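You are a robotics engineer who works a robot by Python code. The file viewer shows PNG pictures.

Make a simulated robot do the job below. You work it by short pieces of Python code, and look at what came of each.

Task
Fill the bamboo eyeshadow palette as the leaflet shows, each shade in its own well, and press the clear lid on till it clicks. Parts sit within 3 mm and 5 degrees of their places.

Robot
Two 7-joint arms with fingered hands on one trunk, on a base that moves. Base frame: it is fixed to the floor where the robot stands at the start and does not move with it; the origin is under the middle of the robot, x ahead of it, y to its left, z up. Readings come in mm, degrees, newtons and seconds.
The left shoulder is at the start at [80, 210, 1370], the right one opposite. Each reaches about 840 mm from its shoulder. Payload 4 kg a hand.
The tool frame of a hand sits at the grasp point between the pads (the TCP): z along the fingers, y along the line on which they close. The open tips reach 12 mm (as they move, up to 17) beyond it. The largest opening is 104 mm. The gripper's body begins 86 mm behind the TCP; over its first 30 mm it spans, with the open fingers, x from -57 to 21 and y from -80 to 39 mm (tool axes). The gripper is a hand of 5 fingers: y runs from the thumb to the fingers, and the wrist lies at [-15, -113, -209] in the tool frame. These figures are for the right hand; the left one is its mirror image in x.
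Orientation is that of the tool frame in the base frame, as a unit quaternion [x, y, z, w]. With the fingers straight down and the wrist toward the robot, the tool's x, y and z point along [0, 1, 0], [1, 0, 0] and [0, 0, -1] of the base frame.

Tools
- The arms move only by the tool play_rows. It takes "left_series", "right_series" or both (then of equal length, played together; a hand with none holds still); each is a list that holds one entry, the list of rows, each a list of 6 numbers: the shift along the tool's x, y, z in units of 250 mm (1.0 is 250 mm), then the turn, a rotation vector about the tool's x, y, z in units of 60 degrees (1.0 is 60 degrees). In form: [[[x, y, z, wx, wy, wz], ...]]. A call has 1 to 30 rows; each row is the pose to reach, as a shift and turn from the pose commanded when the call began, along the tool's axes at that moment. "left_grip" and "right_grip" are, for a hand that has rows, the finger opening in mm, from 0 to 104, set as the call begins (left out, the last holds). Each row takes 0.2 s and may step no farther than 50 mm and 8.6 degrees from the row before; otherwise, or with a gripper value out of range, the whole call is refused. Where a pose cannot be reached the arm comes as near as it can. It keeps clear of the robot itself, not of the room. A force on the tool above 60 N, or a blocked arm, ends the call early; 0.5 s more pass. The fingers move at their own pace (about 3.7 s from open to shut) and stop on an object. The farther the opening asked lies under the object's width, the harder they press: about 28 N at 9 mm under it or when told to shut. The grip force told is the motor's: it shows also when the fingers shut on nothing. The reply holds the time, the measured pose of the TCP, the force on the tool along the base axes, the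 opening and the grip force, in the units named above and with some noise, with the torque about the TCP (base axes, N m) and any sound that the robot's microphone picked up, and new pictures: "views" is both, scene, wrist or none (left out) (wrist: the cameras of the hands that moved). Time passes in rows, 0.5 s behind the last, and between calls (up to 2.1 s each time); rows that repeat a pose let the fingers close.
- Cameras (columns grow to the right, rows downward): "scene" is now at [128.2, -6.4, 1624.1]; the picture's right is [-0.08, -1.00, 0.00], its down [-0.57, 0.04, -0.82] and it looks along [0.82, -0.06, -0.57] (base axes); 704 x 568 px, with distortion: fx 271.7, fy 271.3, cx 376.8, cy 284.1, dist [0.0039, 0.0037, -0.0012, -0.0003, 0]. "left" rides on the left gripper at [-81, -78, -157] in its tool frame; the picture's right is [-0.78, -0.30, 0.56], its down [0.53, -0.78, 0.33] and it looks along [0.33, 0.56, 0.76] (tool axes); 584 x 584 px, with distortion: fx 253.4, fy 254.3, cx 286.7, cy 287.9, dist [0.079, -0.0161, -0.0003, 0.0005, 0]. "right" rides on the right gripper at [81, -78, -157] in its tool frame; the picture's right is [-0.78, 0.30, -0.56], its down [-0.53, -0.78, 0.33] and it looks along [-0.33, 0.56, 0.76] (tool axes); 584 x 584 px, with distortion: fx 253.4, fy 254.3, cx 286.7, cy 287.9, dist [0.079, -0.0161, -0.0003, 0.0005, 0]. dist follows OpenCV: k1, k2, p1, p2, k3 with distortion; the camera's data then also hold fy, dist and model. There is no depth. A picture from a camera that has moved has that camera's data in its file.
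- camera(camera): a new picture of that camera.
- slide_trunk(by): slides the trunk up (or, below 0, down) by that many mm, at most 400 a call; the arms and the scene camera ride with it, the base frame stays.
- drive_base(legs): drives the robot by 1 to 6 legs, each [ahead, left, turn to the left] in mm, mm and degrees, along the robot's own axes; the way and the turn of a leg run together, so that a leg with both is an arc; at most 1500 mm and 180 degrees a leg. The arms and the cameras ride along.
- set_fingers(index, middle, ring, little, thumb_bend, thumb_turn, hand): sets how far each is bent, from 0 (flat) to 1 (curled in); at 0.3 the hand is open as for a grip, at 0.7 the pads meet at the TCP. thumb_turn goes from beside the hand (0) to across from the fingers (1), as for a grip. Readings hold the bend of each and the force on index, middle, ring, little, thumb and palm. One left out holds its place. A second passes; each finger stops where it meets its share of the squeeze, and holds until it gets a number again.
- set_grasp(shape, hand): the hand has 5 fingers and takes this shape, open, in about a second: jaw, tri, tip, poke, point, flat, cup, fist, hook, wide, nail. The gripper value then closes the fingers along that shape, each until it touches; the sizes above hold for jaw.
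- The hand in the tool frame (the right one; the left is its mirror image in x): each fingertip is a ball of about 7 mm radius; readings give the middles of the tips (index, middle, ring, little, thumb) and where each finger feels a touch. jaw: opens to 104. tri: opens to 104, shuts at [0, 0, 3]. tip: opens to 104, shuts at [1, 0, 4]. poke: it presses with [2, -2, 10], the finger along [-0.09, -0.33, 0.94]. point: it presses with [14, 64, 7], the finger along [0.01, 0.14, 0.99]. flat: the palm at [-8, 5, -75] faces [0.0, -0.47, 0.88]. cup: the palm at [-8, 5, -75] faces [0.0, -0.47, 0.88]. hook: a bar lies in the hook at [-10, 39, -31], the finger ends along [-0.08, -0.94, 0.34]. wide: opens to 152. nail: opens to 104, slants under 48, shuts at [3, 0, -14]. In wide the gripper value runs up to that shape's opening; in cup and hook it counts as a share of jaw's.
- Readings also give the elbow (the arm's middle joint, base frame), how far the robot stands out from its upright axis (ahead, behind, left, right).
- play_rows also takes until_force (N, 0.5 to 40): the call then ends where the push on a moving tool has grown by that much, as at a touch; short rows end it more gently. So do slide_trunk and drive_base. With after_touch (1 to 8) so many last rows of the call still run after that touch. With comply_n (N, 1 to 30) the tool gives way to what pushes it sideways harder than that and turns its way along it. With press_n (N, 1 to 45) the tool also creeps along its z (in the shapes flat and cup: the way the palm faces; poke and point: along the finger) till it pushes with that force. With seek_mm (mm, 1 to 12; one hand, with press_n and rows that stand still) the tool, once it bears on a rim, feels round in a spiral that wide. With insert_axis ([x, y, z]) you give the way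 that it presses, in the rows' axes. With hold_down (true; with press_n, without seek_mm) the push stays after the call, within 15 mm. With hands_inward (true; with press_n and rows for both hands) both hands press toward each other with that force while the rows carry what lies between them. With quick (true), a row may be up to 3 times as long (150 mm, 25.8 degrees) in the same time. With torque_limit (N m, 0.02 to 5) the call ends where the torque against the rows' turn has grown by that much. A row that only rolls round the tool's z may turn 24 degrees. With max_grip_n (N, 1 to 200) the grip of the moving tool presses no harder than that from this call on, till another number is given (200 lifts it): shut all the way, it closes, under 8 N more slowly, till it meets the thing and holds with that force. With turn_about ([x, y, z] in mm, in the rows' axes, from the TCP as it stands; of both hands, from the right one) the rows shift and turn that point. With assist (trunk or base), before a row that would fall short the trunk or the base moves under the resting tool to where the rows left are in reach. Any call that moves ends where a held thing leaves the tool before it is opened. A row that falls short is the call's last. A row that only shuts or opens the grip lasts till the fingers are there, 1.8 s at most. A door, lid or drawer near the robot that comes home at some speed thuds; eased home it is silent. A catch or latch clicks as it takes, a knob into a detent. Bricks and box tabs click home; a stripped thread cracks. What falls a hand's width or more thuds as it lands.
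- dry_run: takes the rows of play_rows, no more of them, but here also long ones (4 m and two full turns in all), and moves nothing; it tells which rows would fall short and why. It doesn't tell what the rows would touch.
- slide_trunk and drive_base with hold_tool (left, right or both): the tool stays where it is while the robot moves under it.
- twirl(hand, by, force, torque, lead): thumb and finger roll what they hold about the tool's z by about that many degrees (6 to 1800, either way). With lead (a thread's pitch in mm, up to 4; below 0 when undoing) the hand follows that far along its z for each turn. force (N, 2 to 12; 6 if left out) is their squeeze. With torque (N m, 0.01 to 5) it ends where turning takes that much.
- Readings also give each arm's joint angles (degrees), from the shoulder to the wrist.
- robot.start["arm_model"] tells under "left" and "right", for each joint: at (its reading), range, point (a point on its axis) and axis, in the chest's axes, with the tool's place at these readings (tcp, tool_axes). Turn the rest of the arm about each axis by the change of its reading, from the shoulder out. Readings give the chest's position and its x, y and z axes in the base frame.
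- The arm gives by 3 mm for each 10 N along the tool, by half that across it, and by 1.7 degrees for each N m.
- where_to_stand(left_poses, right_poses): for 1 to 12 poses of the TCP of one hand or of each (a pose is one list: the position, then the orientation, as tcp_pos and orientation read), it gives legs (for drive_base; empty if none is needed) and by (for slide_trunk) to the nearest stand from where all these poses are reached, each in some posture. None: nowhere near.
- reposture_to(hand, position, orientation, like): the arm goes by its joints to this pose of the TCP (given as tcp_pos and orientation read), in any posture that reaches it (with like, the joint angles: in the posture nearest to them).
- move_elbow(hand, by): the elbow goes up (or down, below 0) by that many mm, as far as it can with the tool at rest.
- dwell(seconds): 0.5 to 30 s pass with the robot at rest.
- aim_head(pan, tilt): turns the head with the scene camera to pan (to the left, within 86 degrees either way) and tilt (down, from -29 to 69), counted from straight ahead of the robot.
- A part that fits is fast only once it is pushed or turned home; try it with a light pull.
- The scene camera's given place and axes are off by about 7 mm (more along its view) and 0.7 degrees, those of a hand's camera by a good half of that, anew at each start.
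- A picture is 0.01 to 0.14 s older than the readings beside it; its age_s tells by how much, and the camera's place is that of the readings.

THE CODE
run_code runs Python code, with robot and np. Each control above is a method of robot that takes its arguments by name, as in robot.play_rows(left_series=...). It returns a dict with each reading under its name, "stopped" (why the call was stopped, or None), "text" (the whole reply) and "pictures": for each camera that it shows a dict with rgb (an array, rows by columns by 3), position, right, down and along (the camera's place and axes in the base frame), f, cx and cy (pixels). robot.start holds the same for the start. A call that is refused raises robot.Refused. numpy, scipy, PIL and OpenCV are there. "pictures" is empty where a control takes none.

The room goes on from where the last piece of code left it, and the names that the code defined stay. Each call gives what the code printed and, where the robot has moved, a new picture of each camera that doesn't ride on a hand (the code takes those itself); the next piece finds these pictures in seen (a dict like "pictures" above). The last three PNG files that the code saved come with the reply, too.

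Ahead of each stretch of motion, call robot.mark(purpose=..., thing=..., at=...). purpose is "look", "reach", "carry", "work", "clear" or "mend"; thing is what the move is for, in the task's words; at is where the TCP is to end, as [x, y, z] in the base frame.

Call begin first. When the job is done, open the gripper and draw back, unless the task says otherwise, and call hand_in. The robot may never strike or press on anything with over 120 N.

Request:
begin()

```text
The code runs in /workdir/runs/start0.
time: 0.0
left_tcp_pos: [381.1, 259.7, 1132.8]
left_orientation: [0.707, 0.707, -0.001, -0.001]
left_contact_force: [0.3, 0.5, -0.2]
left_moment: [0.01, 0.0, 0.02]
left_width: 103.6
left_finger_force: 0.1
left_shape: jaw
left_bend: [0.3, 0.3, 0.3, 0.3, 0.3, 0.97]
left_finger forces: [0.0, 0.1, 0.0, 0.0, 0.1, 0.0]
left_fingertips: [[-5.9, 58.1, 2.7], [10.8, 58.9, 4.8], [26.8, 59.2, -0.3], [43.6, 56.8, -19.1], [0.1, -58.6, 2.1]]
left_joint angles: [23.0, 15.0, -4.3, 134.2, 13.2, -113.0, -9.4]
left_elbow: [133.0, 235.7, 1073.5]
right_tcp_pos: [566.9, -54.9, 1136.3]
right_orientation: [0.707, 0.707, -0.001, 0.0]
right_contact_force: [0.0, -0.1, -0.2]
right_moment: [0.01, -0.01, -0.01]
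right_width: 103.8
right_finger_force: 0.1
right_shape: jaw
right_bend: [0.3, 0.3, 0.3, 0.3, 0.3, 0.97]
right_finger forces: [0.0, 0.0, 0.0, 0.1, 0.1, 0.1]
right_fingertips: [[5.6, 57.9, 2.3], [-10.8, 58.8, 4.1], [-28.1, 58.9, -0.1], [-43.4, 56.5, -18.8], [1.1, -59.0, 2.8]]
right_joint angles: [-29.6, 42.4, 12.8, 89.9, -19.0, -94.6, 9.4]
right_elbow: [239.7, -114.5, 1135.0]
trunk travel left (down, up): [-745.0, 95.0]
robot x, y, heading: [-1.4, -0.7, -0.0]
stands out: [643.0, 270.0, 322.0, 297.0]
chest position: [2.4, 0.6, 1370.4]
chest axes: [[1.0, 0.0, -0.0023], [0.0, 1.0, -0.0006], [0.0023, 0.0006, 1.0]]
head pan, tilt: [-4.5, 34.9]
at 0 s; pictures: scene
```

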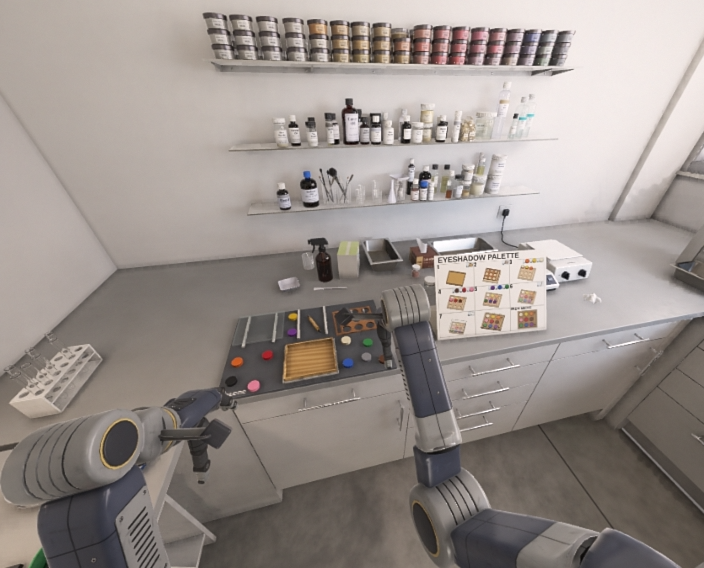

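```python
from PIL import Image
import cv2, os
print(robot.start.keys())
def save(p,name,box=None,s=1):
    im=Image.fromarray(p['rgb'] if isinstance(p,dict) else p)
    if box: im=im.crop(box)
    if s!=1: im=im.resize((int(im.width*s),int(im.height*s)),Image.LANCZOS)
    im.save(name)
r=robot.camera(camera='scene'); S0=r['pictures']['scene']
print({k:v for k,v in S0.items() if k!='rgb'})
save(S0,'a.png',(420,240,570,350),7)
save(S0,'b.png',(210,285,410,410),6)
r=robot.camera(camera='right'); R0=r['pictures']['right']
print({k:v for k,v in R0.items() if k!='rgb'})
save(R0,'c.png',None,2)
print(robot.start['arm_model'])
```

```text
dict_keys(['stopped', 'text', 'time', 'left_tcp_pos', 'left_orientation', 'left_contact_force', 'left_moment', 'left_width', 'left_finger_force', 'left_shape', 'left_bend', 'left_finger forces', 'left_fingertips', 'left_joint angles', 'left_elbow', 'right_tcp_pos', 'right_orientation', 'right_contact_force', 'right_moment', 'right_width', 'right_finger_force', 'right_shape', 'right_bend', 'right_finger forces', 'right_fingertips', 'right_joint angles', 'right_elbow', 'trunk travel left (down, up)', 'robot x, y, heading', 'stands out', 'chest position', 'chest axes', 'head pan, tilt', 'pictures', 'arm_model'])
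{'position': array([ 128.2,   -6.4, 1624.1]), 'right': array([-7.850e-02, -9.969e-01,  8.000e-04]), 'down': array([-0.5725,  0.0444, -0.8187]), 'along': array([ 0.8162, -0.0647, -0.5742]), 'f': 271.7, 'cx': 376.8, 'cy': 284.1, 'fy': 271.3, 'dist': array([ 0.0039,  0.0037, -0.0012, -0.0003,  0.    ]), 'model': 'radial', 'age_s': 0.119}
{'position': array([ 487.5,   25.4, 1294.1]), 'right': array([ 0.2958, -0.7754,  0.5579]), 'down': array([-0.7772, -0.5349, -0.3315]), 'along': array([ 0.5555, -0.3356, -0.7609]), 'f': 253.4, 'cx': 286.7, 'cy': 287.9, 'fy': 254.3, 'dist': array([ 0.079 , -0.0161, -0.0003,  0.0005,  0.    ]), 'model': 'radial', 'age_s': 0.135}
{'left': {'at': [23.0, 15.02, -4.27, 134.23, 13.21, -112.96, -9.38], 'range': [[-107.0, 107.0], [-66.0, 124.0], [-147.0, 147.0], [2.0, 147.0], [-164.0, 164.0], [-115.0, 115.0], [-172.0, 172.0]], 'point': [[76.7, 209.1, 70.4], [76.9, 209.1, 0.4], [98.6, 218.3, -86.5], [130.8, 233.5, -294.4], [161.4, 242.1, -201.6], [260.9, 272.6, -26.2], [303.3, 272.6, -81.9]], 'axis': [[-0.0023, -0.0006, 1.0], [0.3907, -0.9205, 0.0003], [-0.2408, -0.1019, 0.9652], [0.3235, -0.946, -0.0191], [-0.4878, -0.1494, -0.8601], [0.1297, -0.9867, 0.0979], [-0.6046, -0.0005, 0.7965]], 'slides': [False, False, False, False, False, False, False], 'tcp': [375.1, 257.7, -235.0], 'tool_axes': [[0.0001, 1.0, 0.0006], [1.0, -0.0001, 0.0035], [0.0035, 0.0006, -1.0]]}, 'right': {'at': [-29.57, 42.39, 12.82, 89.94, -18.99, -94.59, 9.38], 'range': [[-107.0, 107.0], [-66.0, 124.0], [-147.0, 147.0], [2.0, 147.0], [-164.0, 164.0], [-115.0, 115.0], [-172.0, 172.0]], 'point': [[76.7, -210.9, 70.1], [76.9, -210.9, 0.1], [129.8, -180.9, -66.2], [238.6, -114.2, -234.2], [297.4, -105.2, -156.2], [447.4, -72.1, -21.9], [489.7, -72.1, -77.7]], 'axis': [[0.0023, 0.0006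, -1.0], [0.4935, -0.8697, 0.0006], [0.588, 0.3332, -0.7371], [0.339, -0.9288, -0.1494], [0.735, 0.1624, 0.6583], [0.1295, -0.9866, 0.0988], [0.6047, -0.0003, -0.7965]], 'slides': [False, False, False, False, False, False, False], 'tcp': [561.6, -57.2, -230.7], 'tool_axes': [[0.0002, 1.0, -0.0002], [1.0, -0.0002, 0.0036], [0.0036, -0.0002, -1.0]]}}
at 0 s; pictures: a.png, b.png, c.png
```

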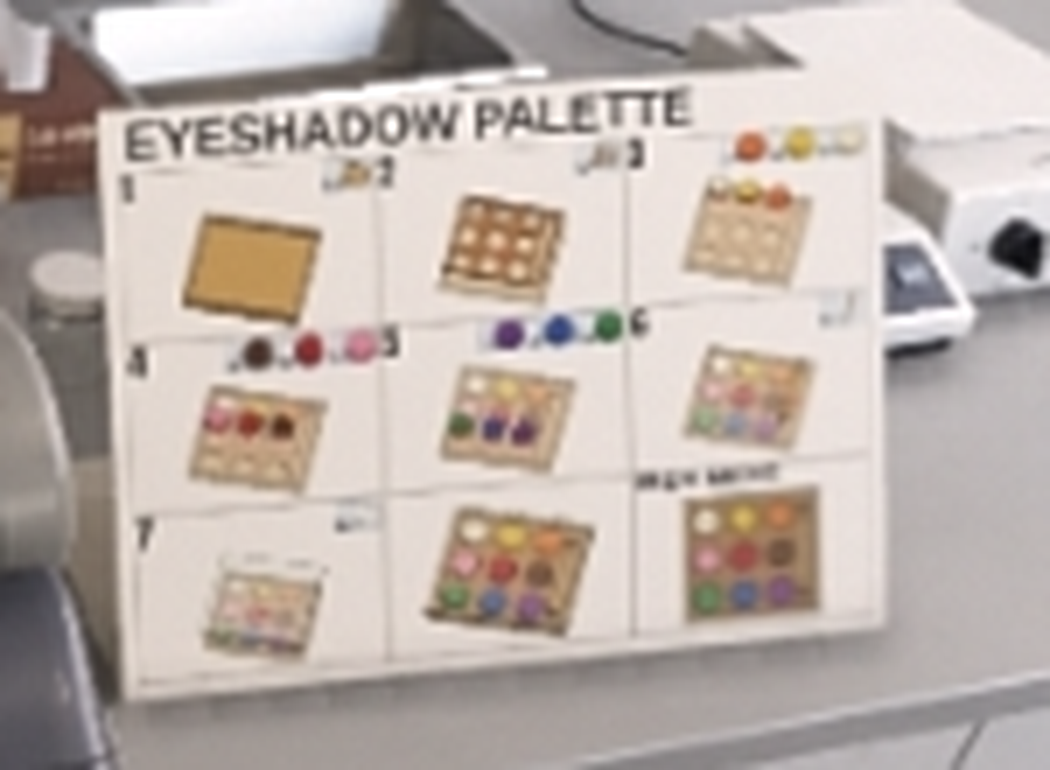

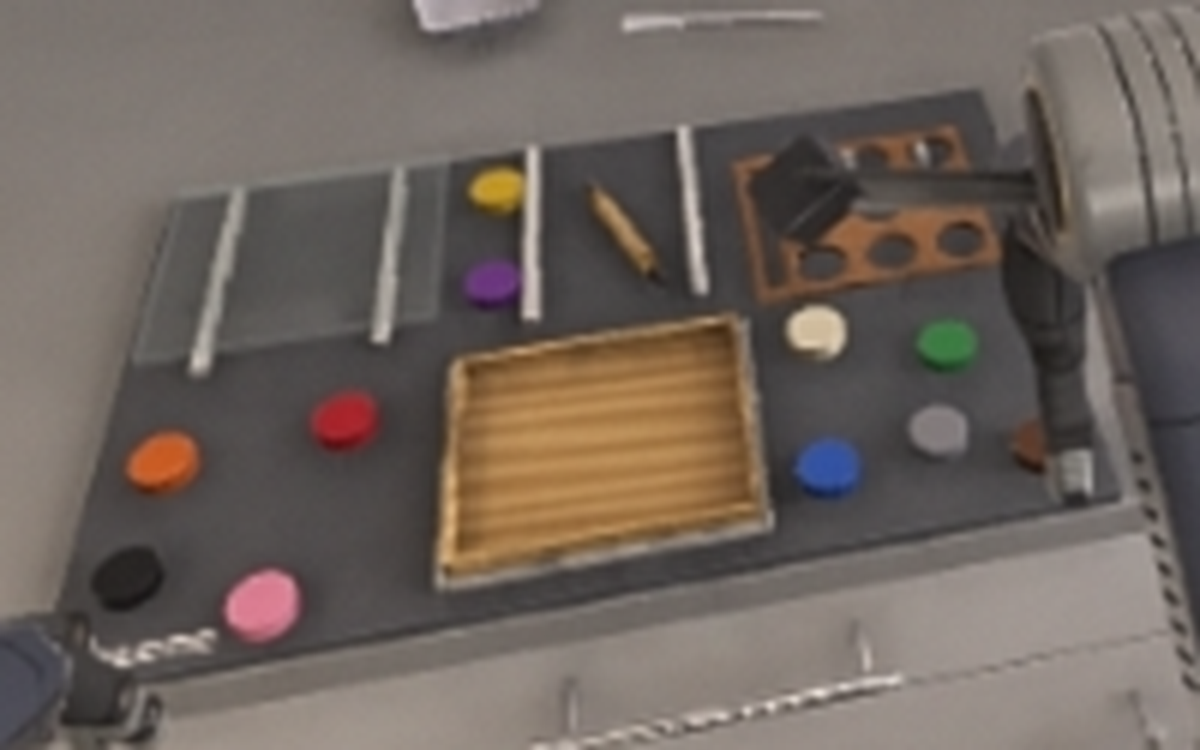

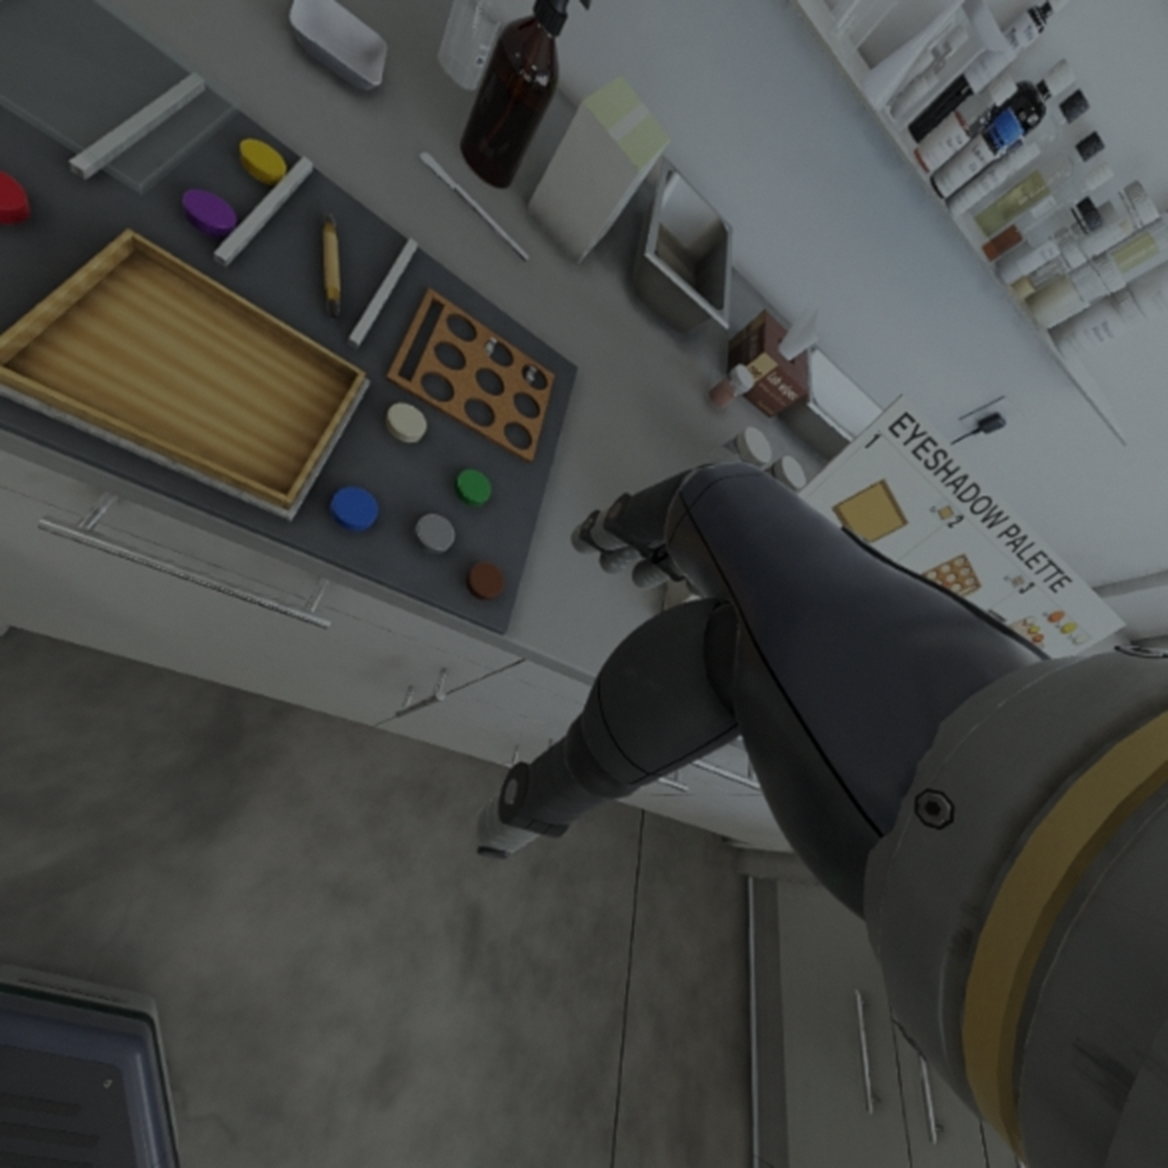

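```python
def grab(cam,n=6):
    ps=[robot.camera(camera=cam)['pictures'][cam] for _ in range(n)]
    p=dict(ps[-1]); p['rgb']=np.clip(np.mean([q['rgb'].astype(float) for q in ps],0),0,255).astype(np.uint8)
    p['rgbf']=np.mean([q['rgb'].astype(float) for q in ps],0)
    return p
def KD(p):
    return np.array([[p['f'],0,p['cx']],[0,p.get('fy',p['f']),p['cy']],[0,0,1.]]),np.array(p.get('dist',np.zeros(5)),float)
def Rcam(p):
    M=np.array([p['right'],p['down'],p['along']],float).T
    u,s,vt=np.linalg.svd(M); return u@vt
def ray(p,uv):
    K,D=KD(p)
    xy=cv2.undistortPoints(np.array(uv,float).reshape(-1,1,2),K,D).reshape(-1,2)
    d=np.c_[xy,np.ones(len(xy))]@Rcam(p).T
    return d/np.linalg.norm(d,axis=1)[:,None]
def onz(p,uv,z):
    d=ray(p,uv); o=np.array(p['position'],float)
    return o+d*((z-o[2])/d[:,2])[:,None]
def proj(p,X):
    K,D=KD(p)
    Xc=(np.array(X,float).reshape(-1,3)-p['position'])@Rcam(p)
    return cv2.projectPoints(Xc,np.zeros(3),np.zeros(3),K,D)[0].reshape(-1,2)
def tri(obs):
    A=np.zeros((3,3));b=np.zeros(3)
    for p,uv in obs:
        d=ray(p,uv)[0];M=np.eye(3)-np.outer(d,d);A+=M;b+=M@p['position']
    X=np.linalg.solve(A,b)
    return X,[np.round(proj(p,X)[0]-uv,1) for p,uv in obs]
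def bright(p,g=1.8):
    a=p['rgbf'] if 'rgbf' in p else p['rgb'].astype(float)
    return np.clip(a*g,0,255).astype(np.uint8)
S0=grab('scene',10);R0=grab('right',6);L0=grab('left',6)
save(S0,'a.png',(420,240,570,350),8)
save(bright(R0),'b.png',(0,30,320,330),4)
save(L0,'c.png',None,2)
sc=lambda x,y:(210+x/6-0.5,285+y/6-0.5)
rc=lambda x,y:(x/2-.5,y/2-.5)
for n,a,b in [('cream',(816,328),(406,420)),('green',(947,340),(474,485)),('blue',(829,463),(354,507)),('grey',(939,427),(435,531)),('yellow',(497,187),(263,158)),('purple',(493,280),(209,210)),('tr',(745,314),(367,375)),('tl',(452,358),(131,231)),('br',(770,518),(291,510)),('ins bl',(760,302),(388,374)),('ins tl',(733,160),(430,289))]:
    print(n,tri([(S0,sc(*a)),(R0,rc(*b))]))
```

```text
cream (array([736.11066754,  49.33828544, 990.70031193]), [array([-1.6, -0.3]), array([2.8, 3. ])])
green (array([802.0115823 , -21.74502251, 898.83836159]), [array([-1.3,  1.1]), array([3.1, 0. ])])
blue (array([679.10427923,  44.77899984, 950.60447835]), [array([-1.8, -0. ]), array([3.5, 2.5])])
grey (array([720.75339637, -12.55049547, 919.61246813]), [array([-1.7,  0.8]), array([3.8, 0.8])])
yellow (array([894.0101807 , 242.14289233, 957.42710923]), [array([-0.1,  0.8]), array([ 1.1, -1.7])])
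purple (array([810.34825861, 228.52220839, 962.15417382]), [array([0.1, 0.6]), array([ 0.4, -1.5])])
tr (array([ 712.48132388,   78.96238114, 1029.90638684]), [array([-0.8, -0.7]), array([0.8, 3. ])])
tl (array([762.25266951, 243.58799291, 953.1315669 ]), [array([0.1, 0.3]), array([ 0., -1.])])
br (array([656.88609784,  74.46874592, 940.05633622]), [array([-1.7, -0.3]), array([3.3, 3. ])])
ins bl (array([ 744.36150732,   75.26445582, 1005.9577404 ]), [array([-0.9, -0.8]), array([0.8, 3.1])])
ins tl (array([874.83483367,  97.73790228, 984.27403838]), [array([-0.5,  1.2]), array([ 2.4, -1.3])])
at 0 s; pictures: a.png, b.png, c.png
```

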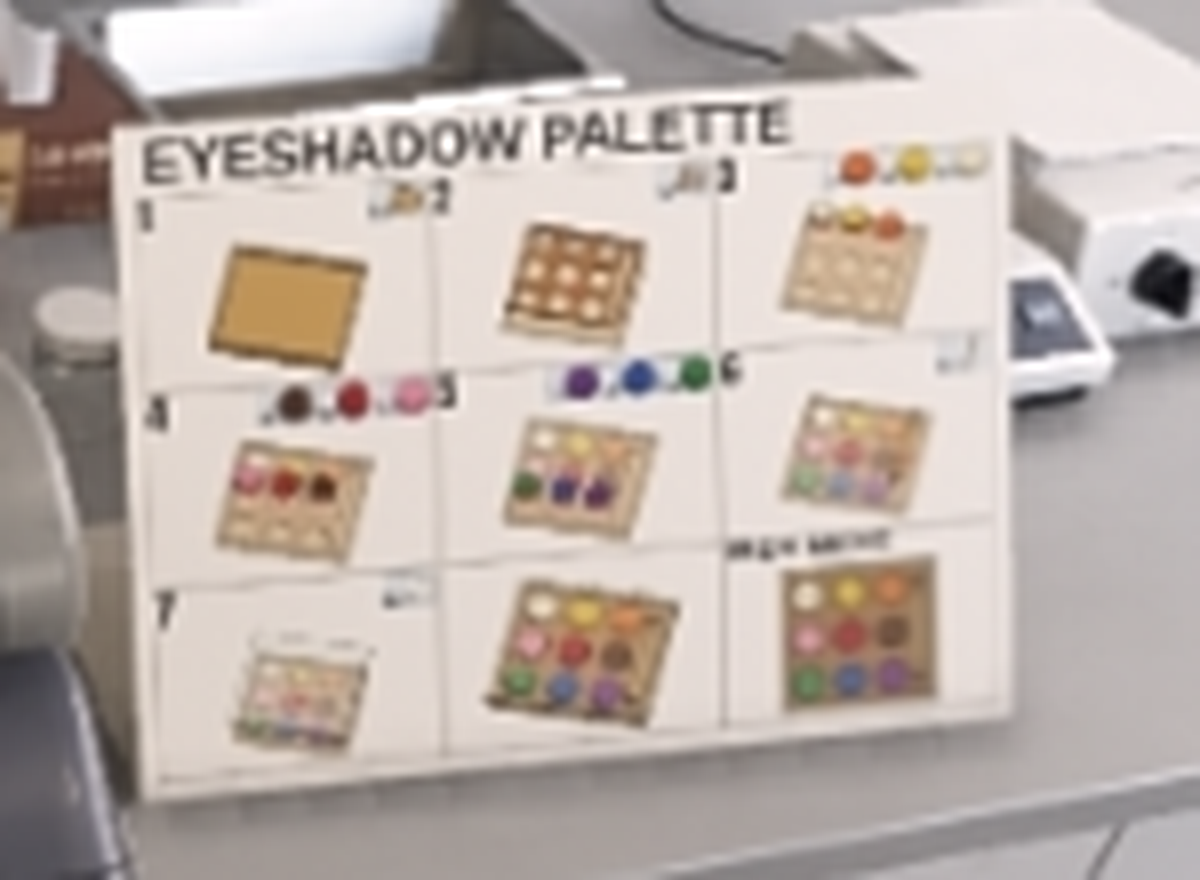

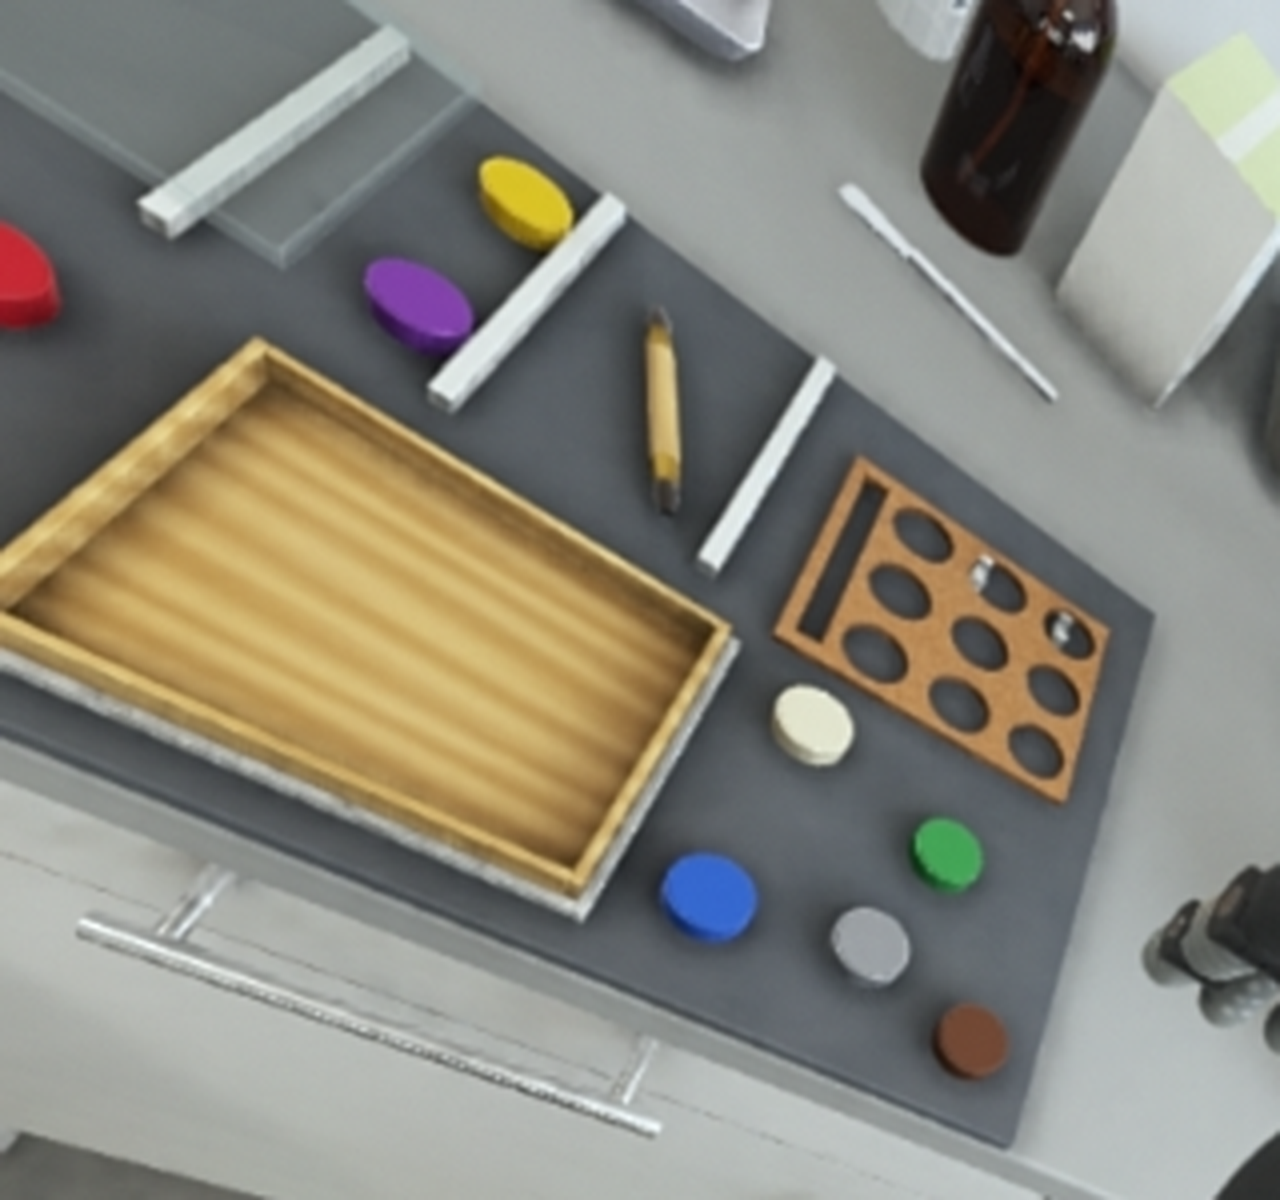

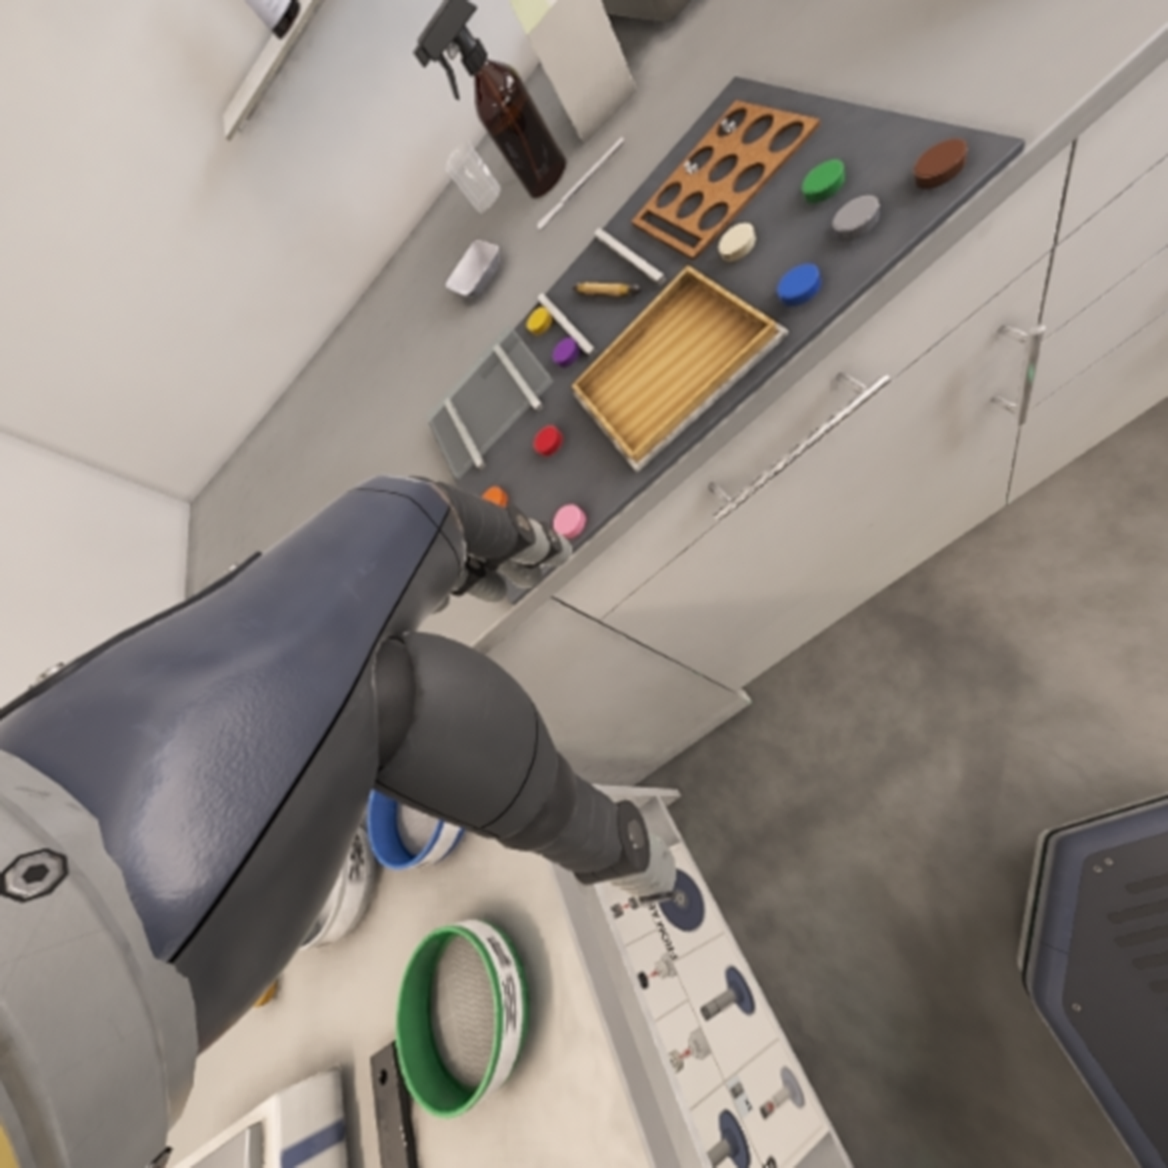

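```python
lc=rc
D={'cream':((816,328),(406,420),(736,239)),'green':((947,340),(474,485),(823,176)),'blue':((829,463),(354,507),(799,281)),'grey':((939,427),(435,531),(856,213)),'yellow':((497,187),(263,158),(538,318)),'purple':((493,280),(209,210),(564,349)),'tl':((452,358),(131,231),(573,389)),'br':((770,518),(291,510),(780,328)),'ins bl':((760,302),(388,374),(695,253)),'ins tl':((733,160),(430,289),(633,220)),'mat fr':((978,90),(577,368),(736,77)),'mat br':((1125,495),(505,630),(1024,140))}
for n,(a,b,c) in D.items():
    X,e=tri([(S0,sc(*a)),(R0,rc(*b)),(L0,lc(*c))]);print(n,X.round(1),e, tri([(R0,rc(*b)),(L0,lc(*c))])[0].round(1))
save(L0,'a.png',(200,20,530,300),4)
save(bright(R0),'b.png',(180,130,300,240),10)
save(S0,'c.png',(215,370,275,410),16)
```

```text
cream [788.7  54.  929.4] [array([-1.5,  1.1]), array([3.6, 2.2]), array([-1.4, -0.8])] [779.2  57.4 936.1]
green [774.8 -21.1 928.3] [array([-1.3,  1. ]), array([3.6, 2.4]), array([-2.5,  0. ])] [762.8 -15.6 937.9]
blue [691.6  45.5 928.9] [array([-1.5,  1.3]), array([4. , 2.5]), array([-2. , -1.3])] [686.1  48.6 932.7]
grey [713.3 -13.5 926.9] [array([-1.4,  1.1]), array([3.9, 2.7]), array([-2.9, -0.3])] [705.   -8.8 934.2]
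yellow [920.8 254.4 933.9] [array([-1. ,  0.9]), array([2.4, 0.3]), array([ 0.1, -0.7])] [915.3 254.9 935.8]
purple [838.2 243.  933.4] [array([-1.2,  1. ]), array([2.6, 0.3]), array([ 0.2, -1. ])] [834.9 244.4 934. ]
tl [782.6 256.4 927.8] [array([-1.1,  1.2]), array([2.8, 1. ]), array([-0.4, -1.4])] [780.5 258.1 927.2]
br [665.9  76.4 923.1] [array([-1.8,  0.8]), array([4. , 2.8]), array([-1.1, -1.1])] [662.1  79.3 926.6]
ins bl [814.   86.3 930.5] [array([-1.3,  0.4]), array([2.6, 3.1]), array([-1.2, -0.8])] [807.9  88.6 935.1]
ins tl [941.5 108.3 927.6] [array([-0.8,  1.1]), array([2.7, 0.8]), array([-0.9, -0.5])] [927.2 109.6 934.9]
mat fr [1015.2  -55.6  918.5] [array([-0.8,  0.8]), array([2.7, 1.4]), array([-1.8,  0.8])] [983.7 -46.5 936. ]
mat br [ 678.6 -110.9  907.1] [array([-1.3,  0.6]), array([4.2, 3.5]), array([-5.4,  2.4])] [ 669.2 -102.3  919. ]
at 0 s; pictures: a.png, b.png, c.png
```

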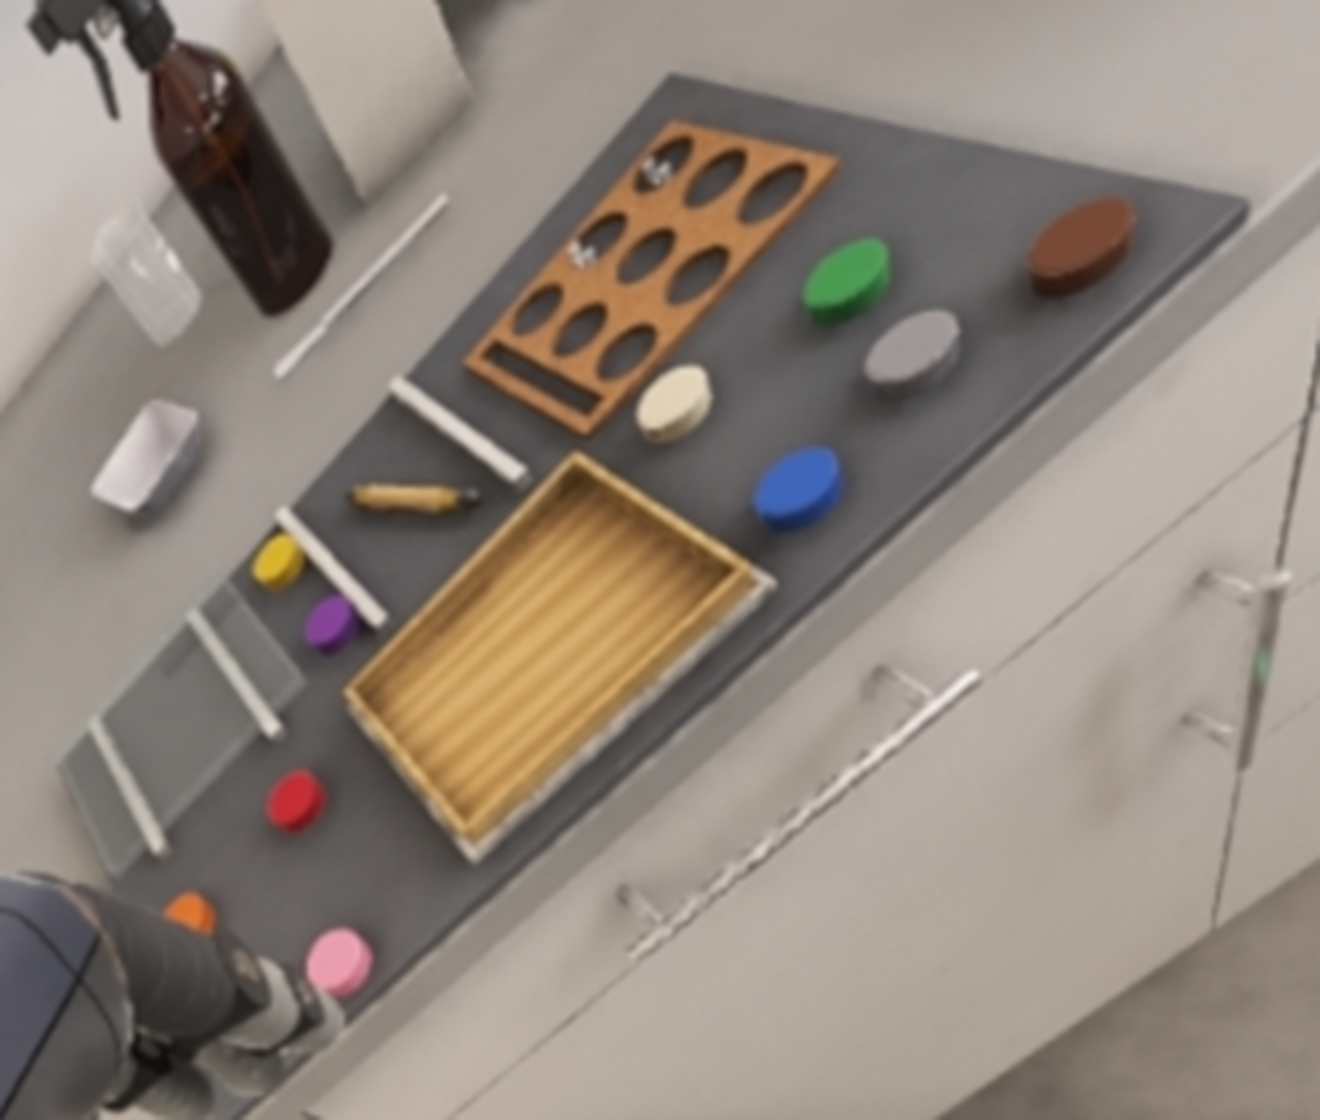

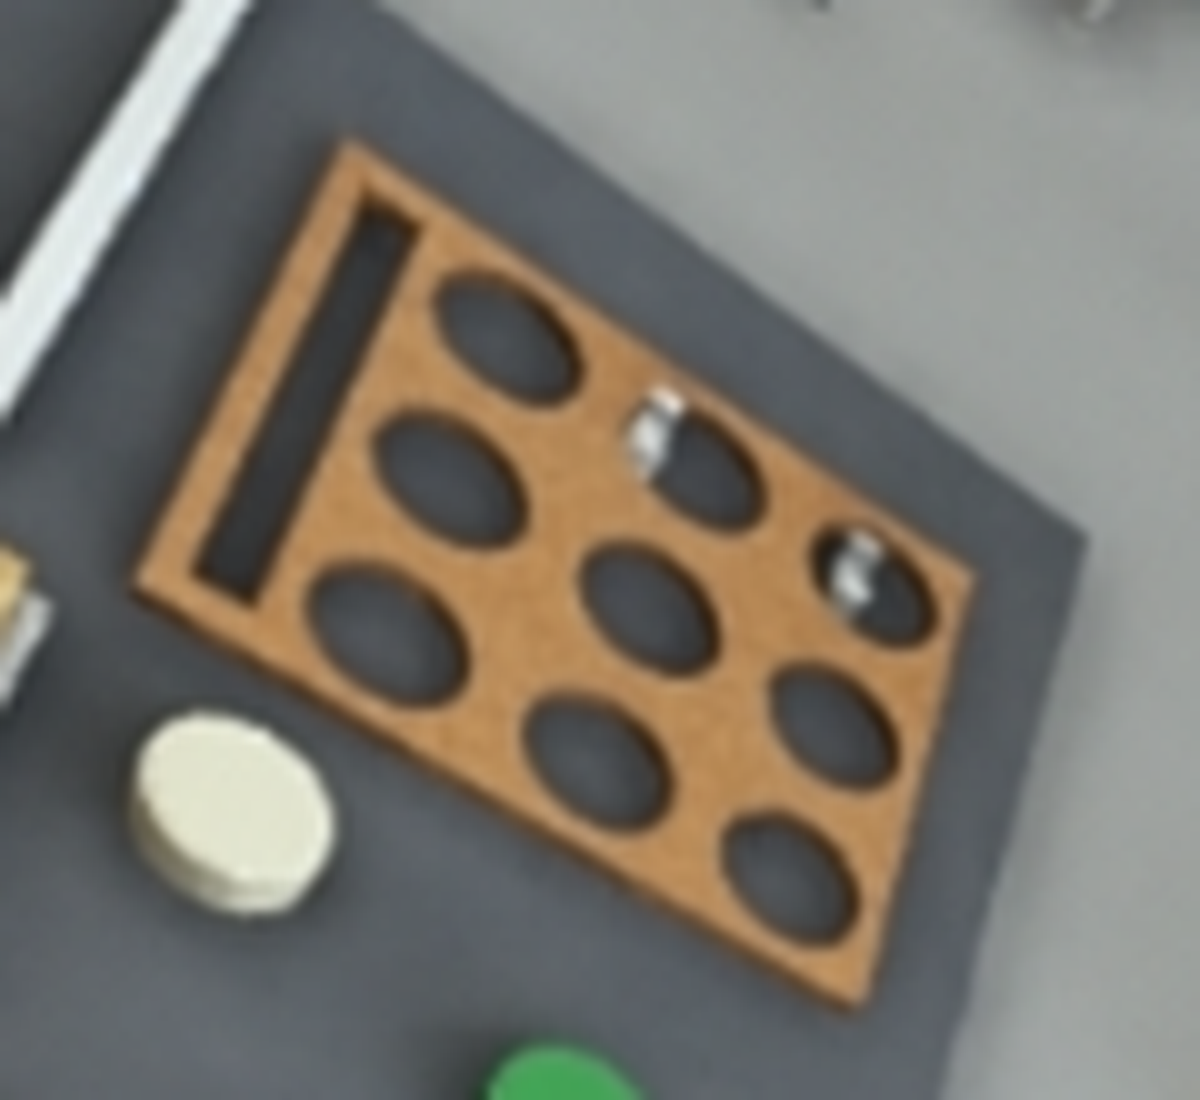

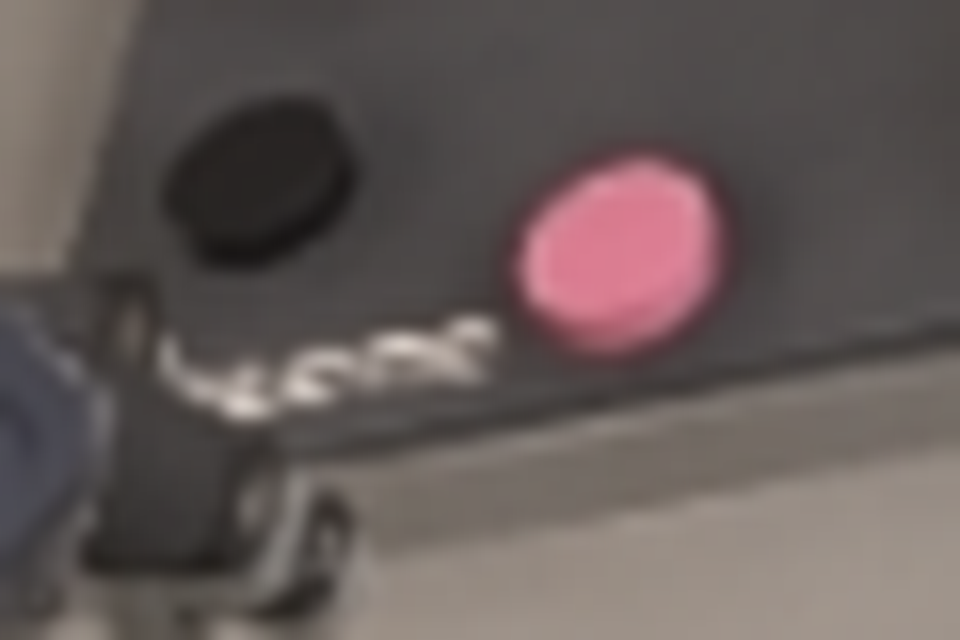

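```python
def ortho(p,z,x0,x1,y0,y1,s=1.,g=1.,grid=50,T=None):
    # image: up = +x, left = +y
    H=int((x1-x0)*s);W=int((y1-y0)*s)
    xs=x1-(np.arange(H)+.5)/s; ys=y1-(np.arange(W)+.5)/s
    X,Y=np.meshgrid(xs,ys,indexing='ij')
    P=np.c_[X.ravel(),Y.ravel(),np.full(X.size,z)]
    if T is not None: P=T(P)
    Xc=(P-p['position'])@Rcam(p)
    K,D=KD(p); a=Xc[:,0]/Xc[:,2];b=Xc[:,1]/Xc[:,2];r2=a*a+b*b
    k=1+D[0]*r2+D[1]*r2**2
    u=K[0,0]*(a*k+2*D[2]*a*b+D[3]*(r2+2*a*a))+K[0,2]; v=K[1,1]*(b*k+D[2]*(r2+2*b*b)+2*D[3]*a*b)+K[1,2]
    bad=(Xc[:,2]<=0)|(r2>4.5);u[bad]=-9;v[bad]=-9
    src=(p['rgbf'] if 'rgbf' in p else p['rgb']).astype(np.float32)
    im=cv2.remap(src,u.reshape(H,W).astype(np.float32),v.reshape(H,W).astype(np.float32),cv2.INTER_CUBIC)
    im=np.ascontiguousarray(np.clip(im*g,0,255).astype(np.uint8))
    if grid:
        ov=im.copy()
        for x in np.arange(np.ceil(x0/grid)*grid,x1,grid):
            r=int(round((x1-x)*s-.5));cv2.line(ov,(0,r),(W,r),(0,255,255),1);cv2.putText(im,'%d'%x,(2,r-2),0,.45,(255,255,0),1);cv2.putText(ov,'%d'%x,(2,r-2),0,.45,(255,255,0),1)
        for y in np.arange(np.ceil(y0/grid)*grid,y1,grid):
            c=int(round((y1-y)*s-.5));cv2.line(ov,(c,0),(c,H),(0,255,255),1);cv2.putText(im,'%d'%y,(c+2,12),0,.45,(255,255,0),1);cv2.putText(ov,'%d'%y,(c+2,12),0,.45,(255,255,0),1)
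        im=cv2.addWeighted(ov,.3,im,.7,0)
    return im
save(ortho(S0,920,0,1300,-600,800,.8,grid=100),'a.png')
save(ortho(L0,920,600,1050,-150,520,1.8,grid=50),'b.png')
save(S0,'c.png',(0,330,320,568),4)
```

```text
at 0 s; pictures: a.png, b.png, c.png
```

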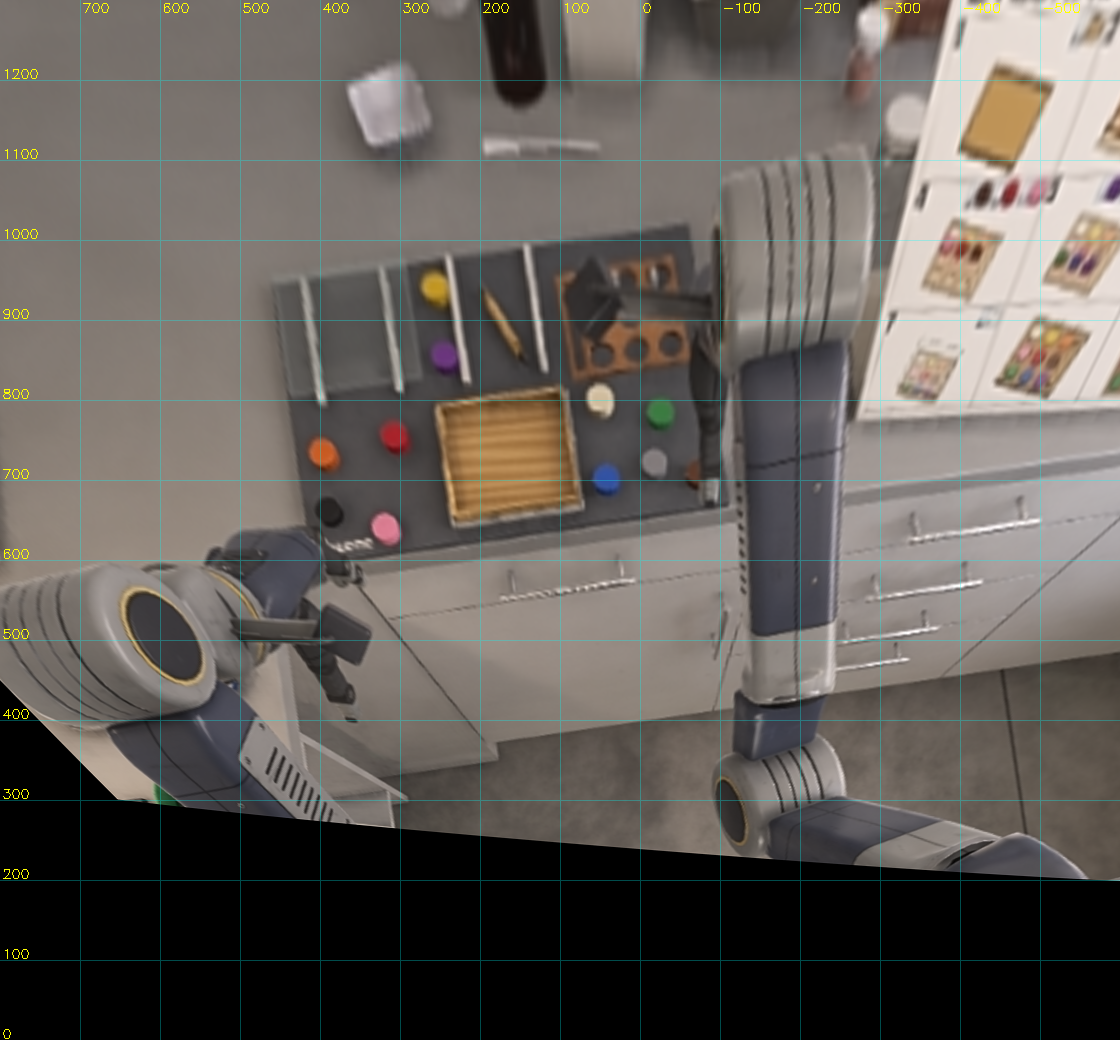

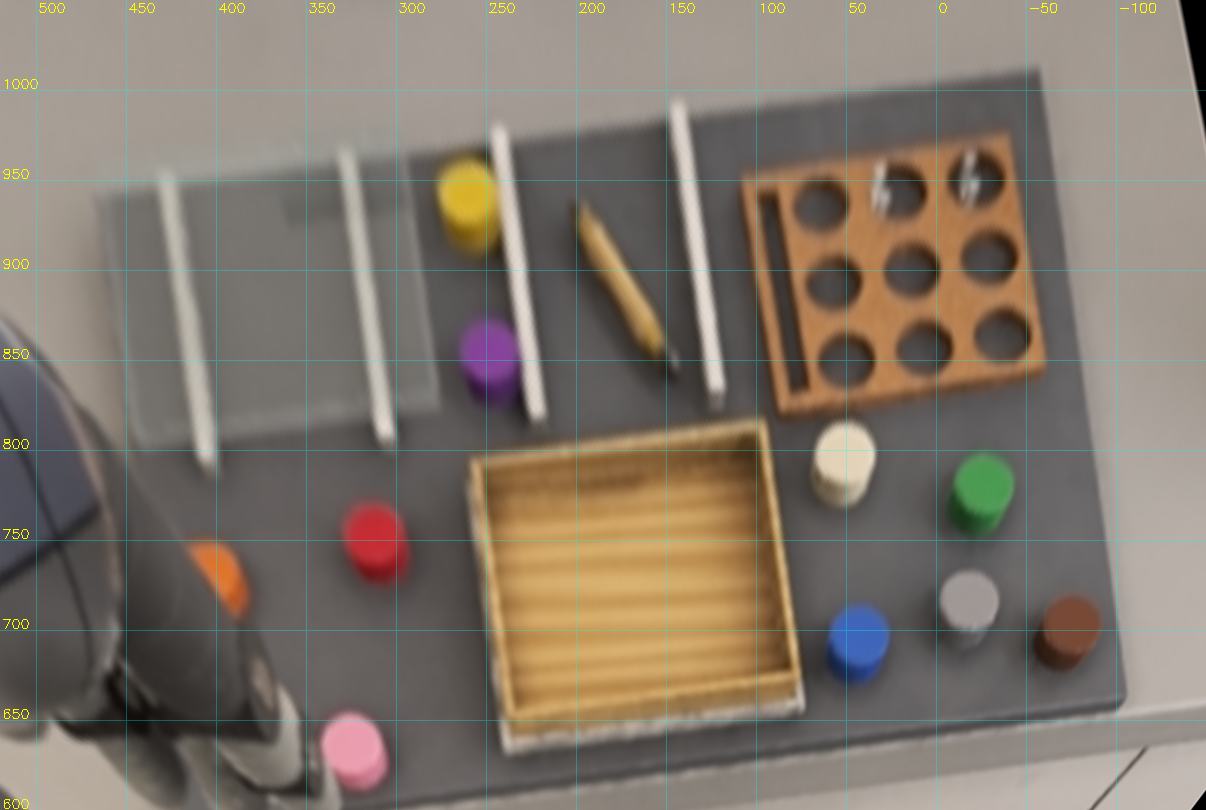

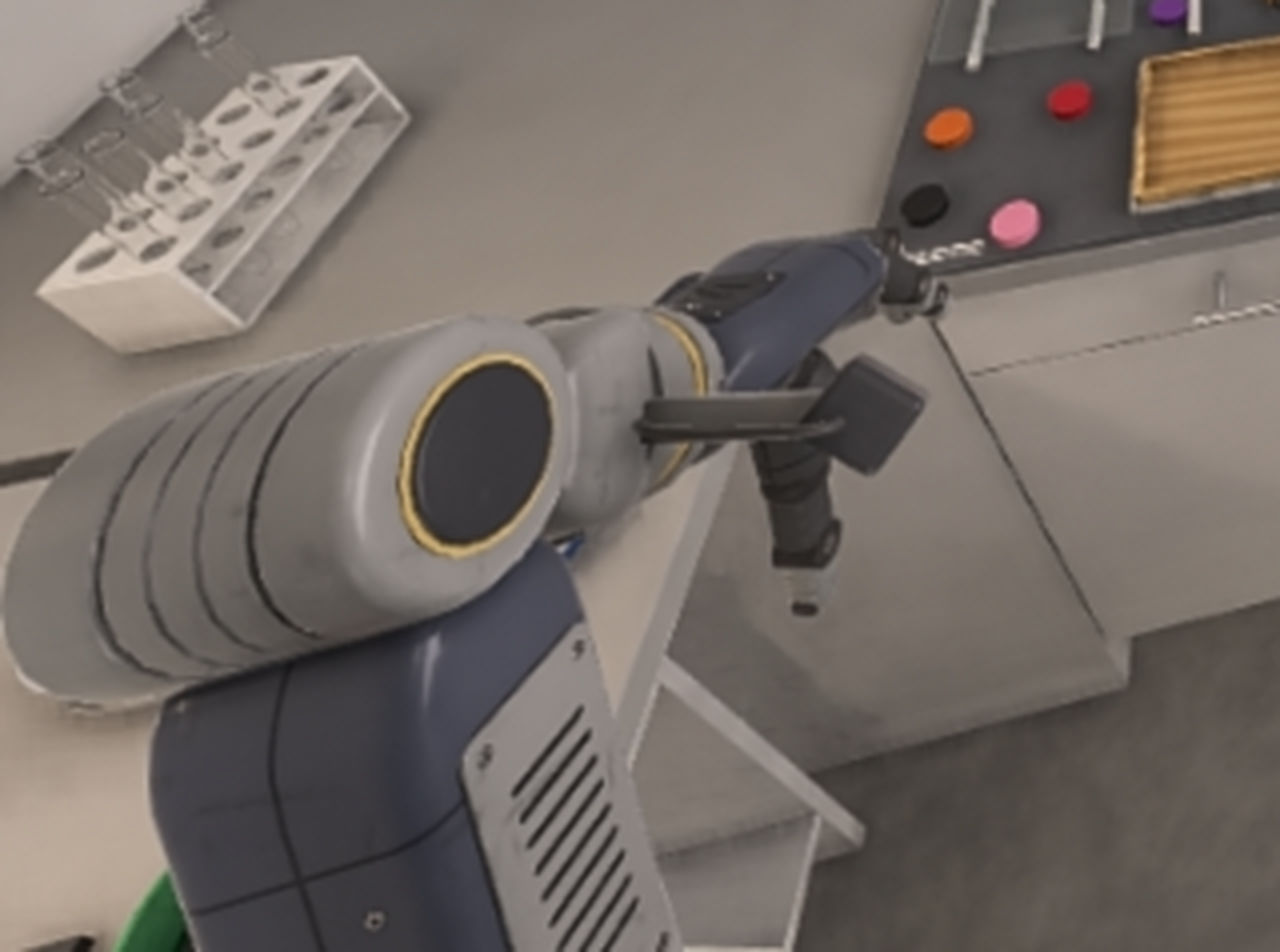

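```python
print(tri([(S0,(215,537.5)),(L0,(339.5,396.5))]))
print(tri([(S0,(204,534.5)),(L0,(330,398))]))
save(L0,'a.png',(200,300,584,584),3)
for z in (0,700,800,900):
    print(z,onz(L0,[(277,435),(345,583),(339.5,396.5),(425,583)],z).round(0).tolist(), onz(S0,[(181,441),(154,510)],z).round(0).tolist())
save(ortho(L0,0,-400,1000,-500,900,.7,grid=100),'b.png')
save(ortho(L0,900,-100,800,0,900,1,grid=100),'c.png')
```

```text
(array([489.47564056, 614.90208287, 165.34545458]), [array([-1.1,  0.4]), array([ 0.6, -0.6])])
(array([491.21327366, 640.16622492, 211.54544423]), [array([-0.7,  0.2]), array([ 0.4, -0.4])])
0 [[479.0, 1099.0, 0.0], [-61.0, 951.0, 0.0], [516.0, 683.0, 0.0], [-94.0, 652.0, 0.0]] [[970.0, 1042.0, 0.0], [657.0, 1007.0, 0.0]]
700 [[383.0, 599.0, 700.0], [136.0, 531.0, 700.0], [400.0, 409.0, 700.0], [121.0, 394.0, 700.0]] [[607.0, 590.0, 700.0], [429.0, 570.0, 700.0]]
800 [[369.0, 528.0, 800.0], [164.0, 471.0, 800.0], [383.0, 370.0, 800.0], [152.0, 358.0, 800.0]] [[555.0, 525.0, 800.0], [396.0, 508.0, 800.0]]
900 [[355.0, 456.0, 900.0], [192.0, 411.0, 900.0], [367.0, 330.0, 900.0], [182.0, 321.0, 900.0]] [[503.0, 461.0, 900.0], [364.0, 446.0, 900.0]]
at 0 s; pictures: a.png, b.png, c.png
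```

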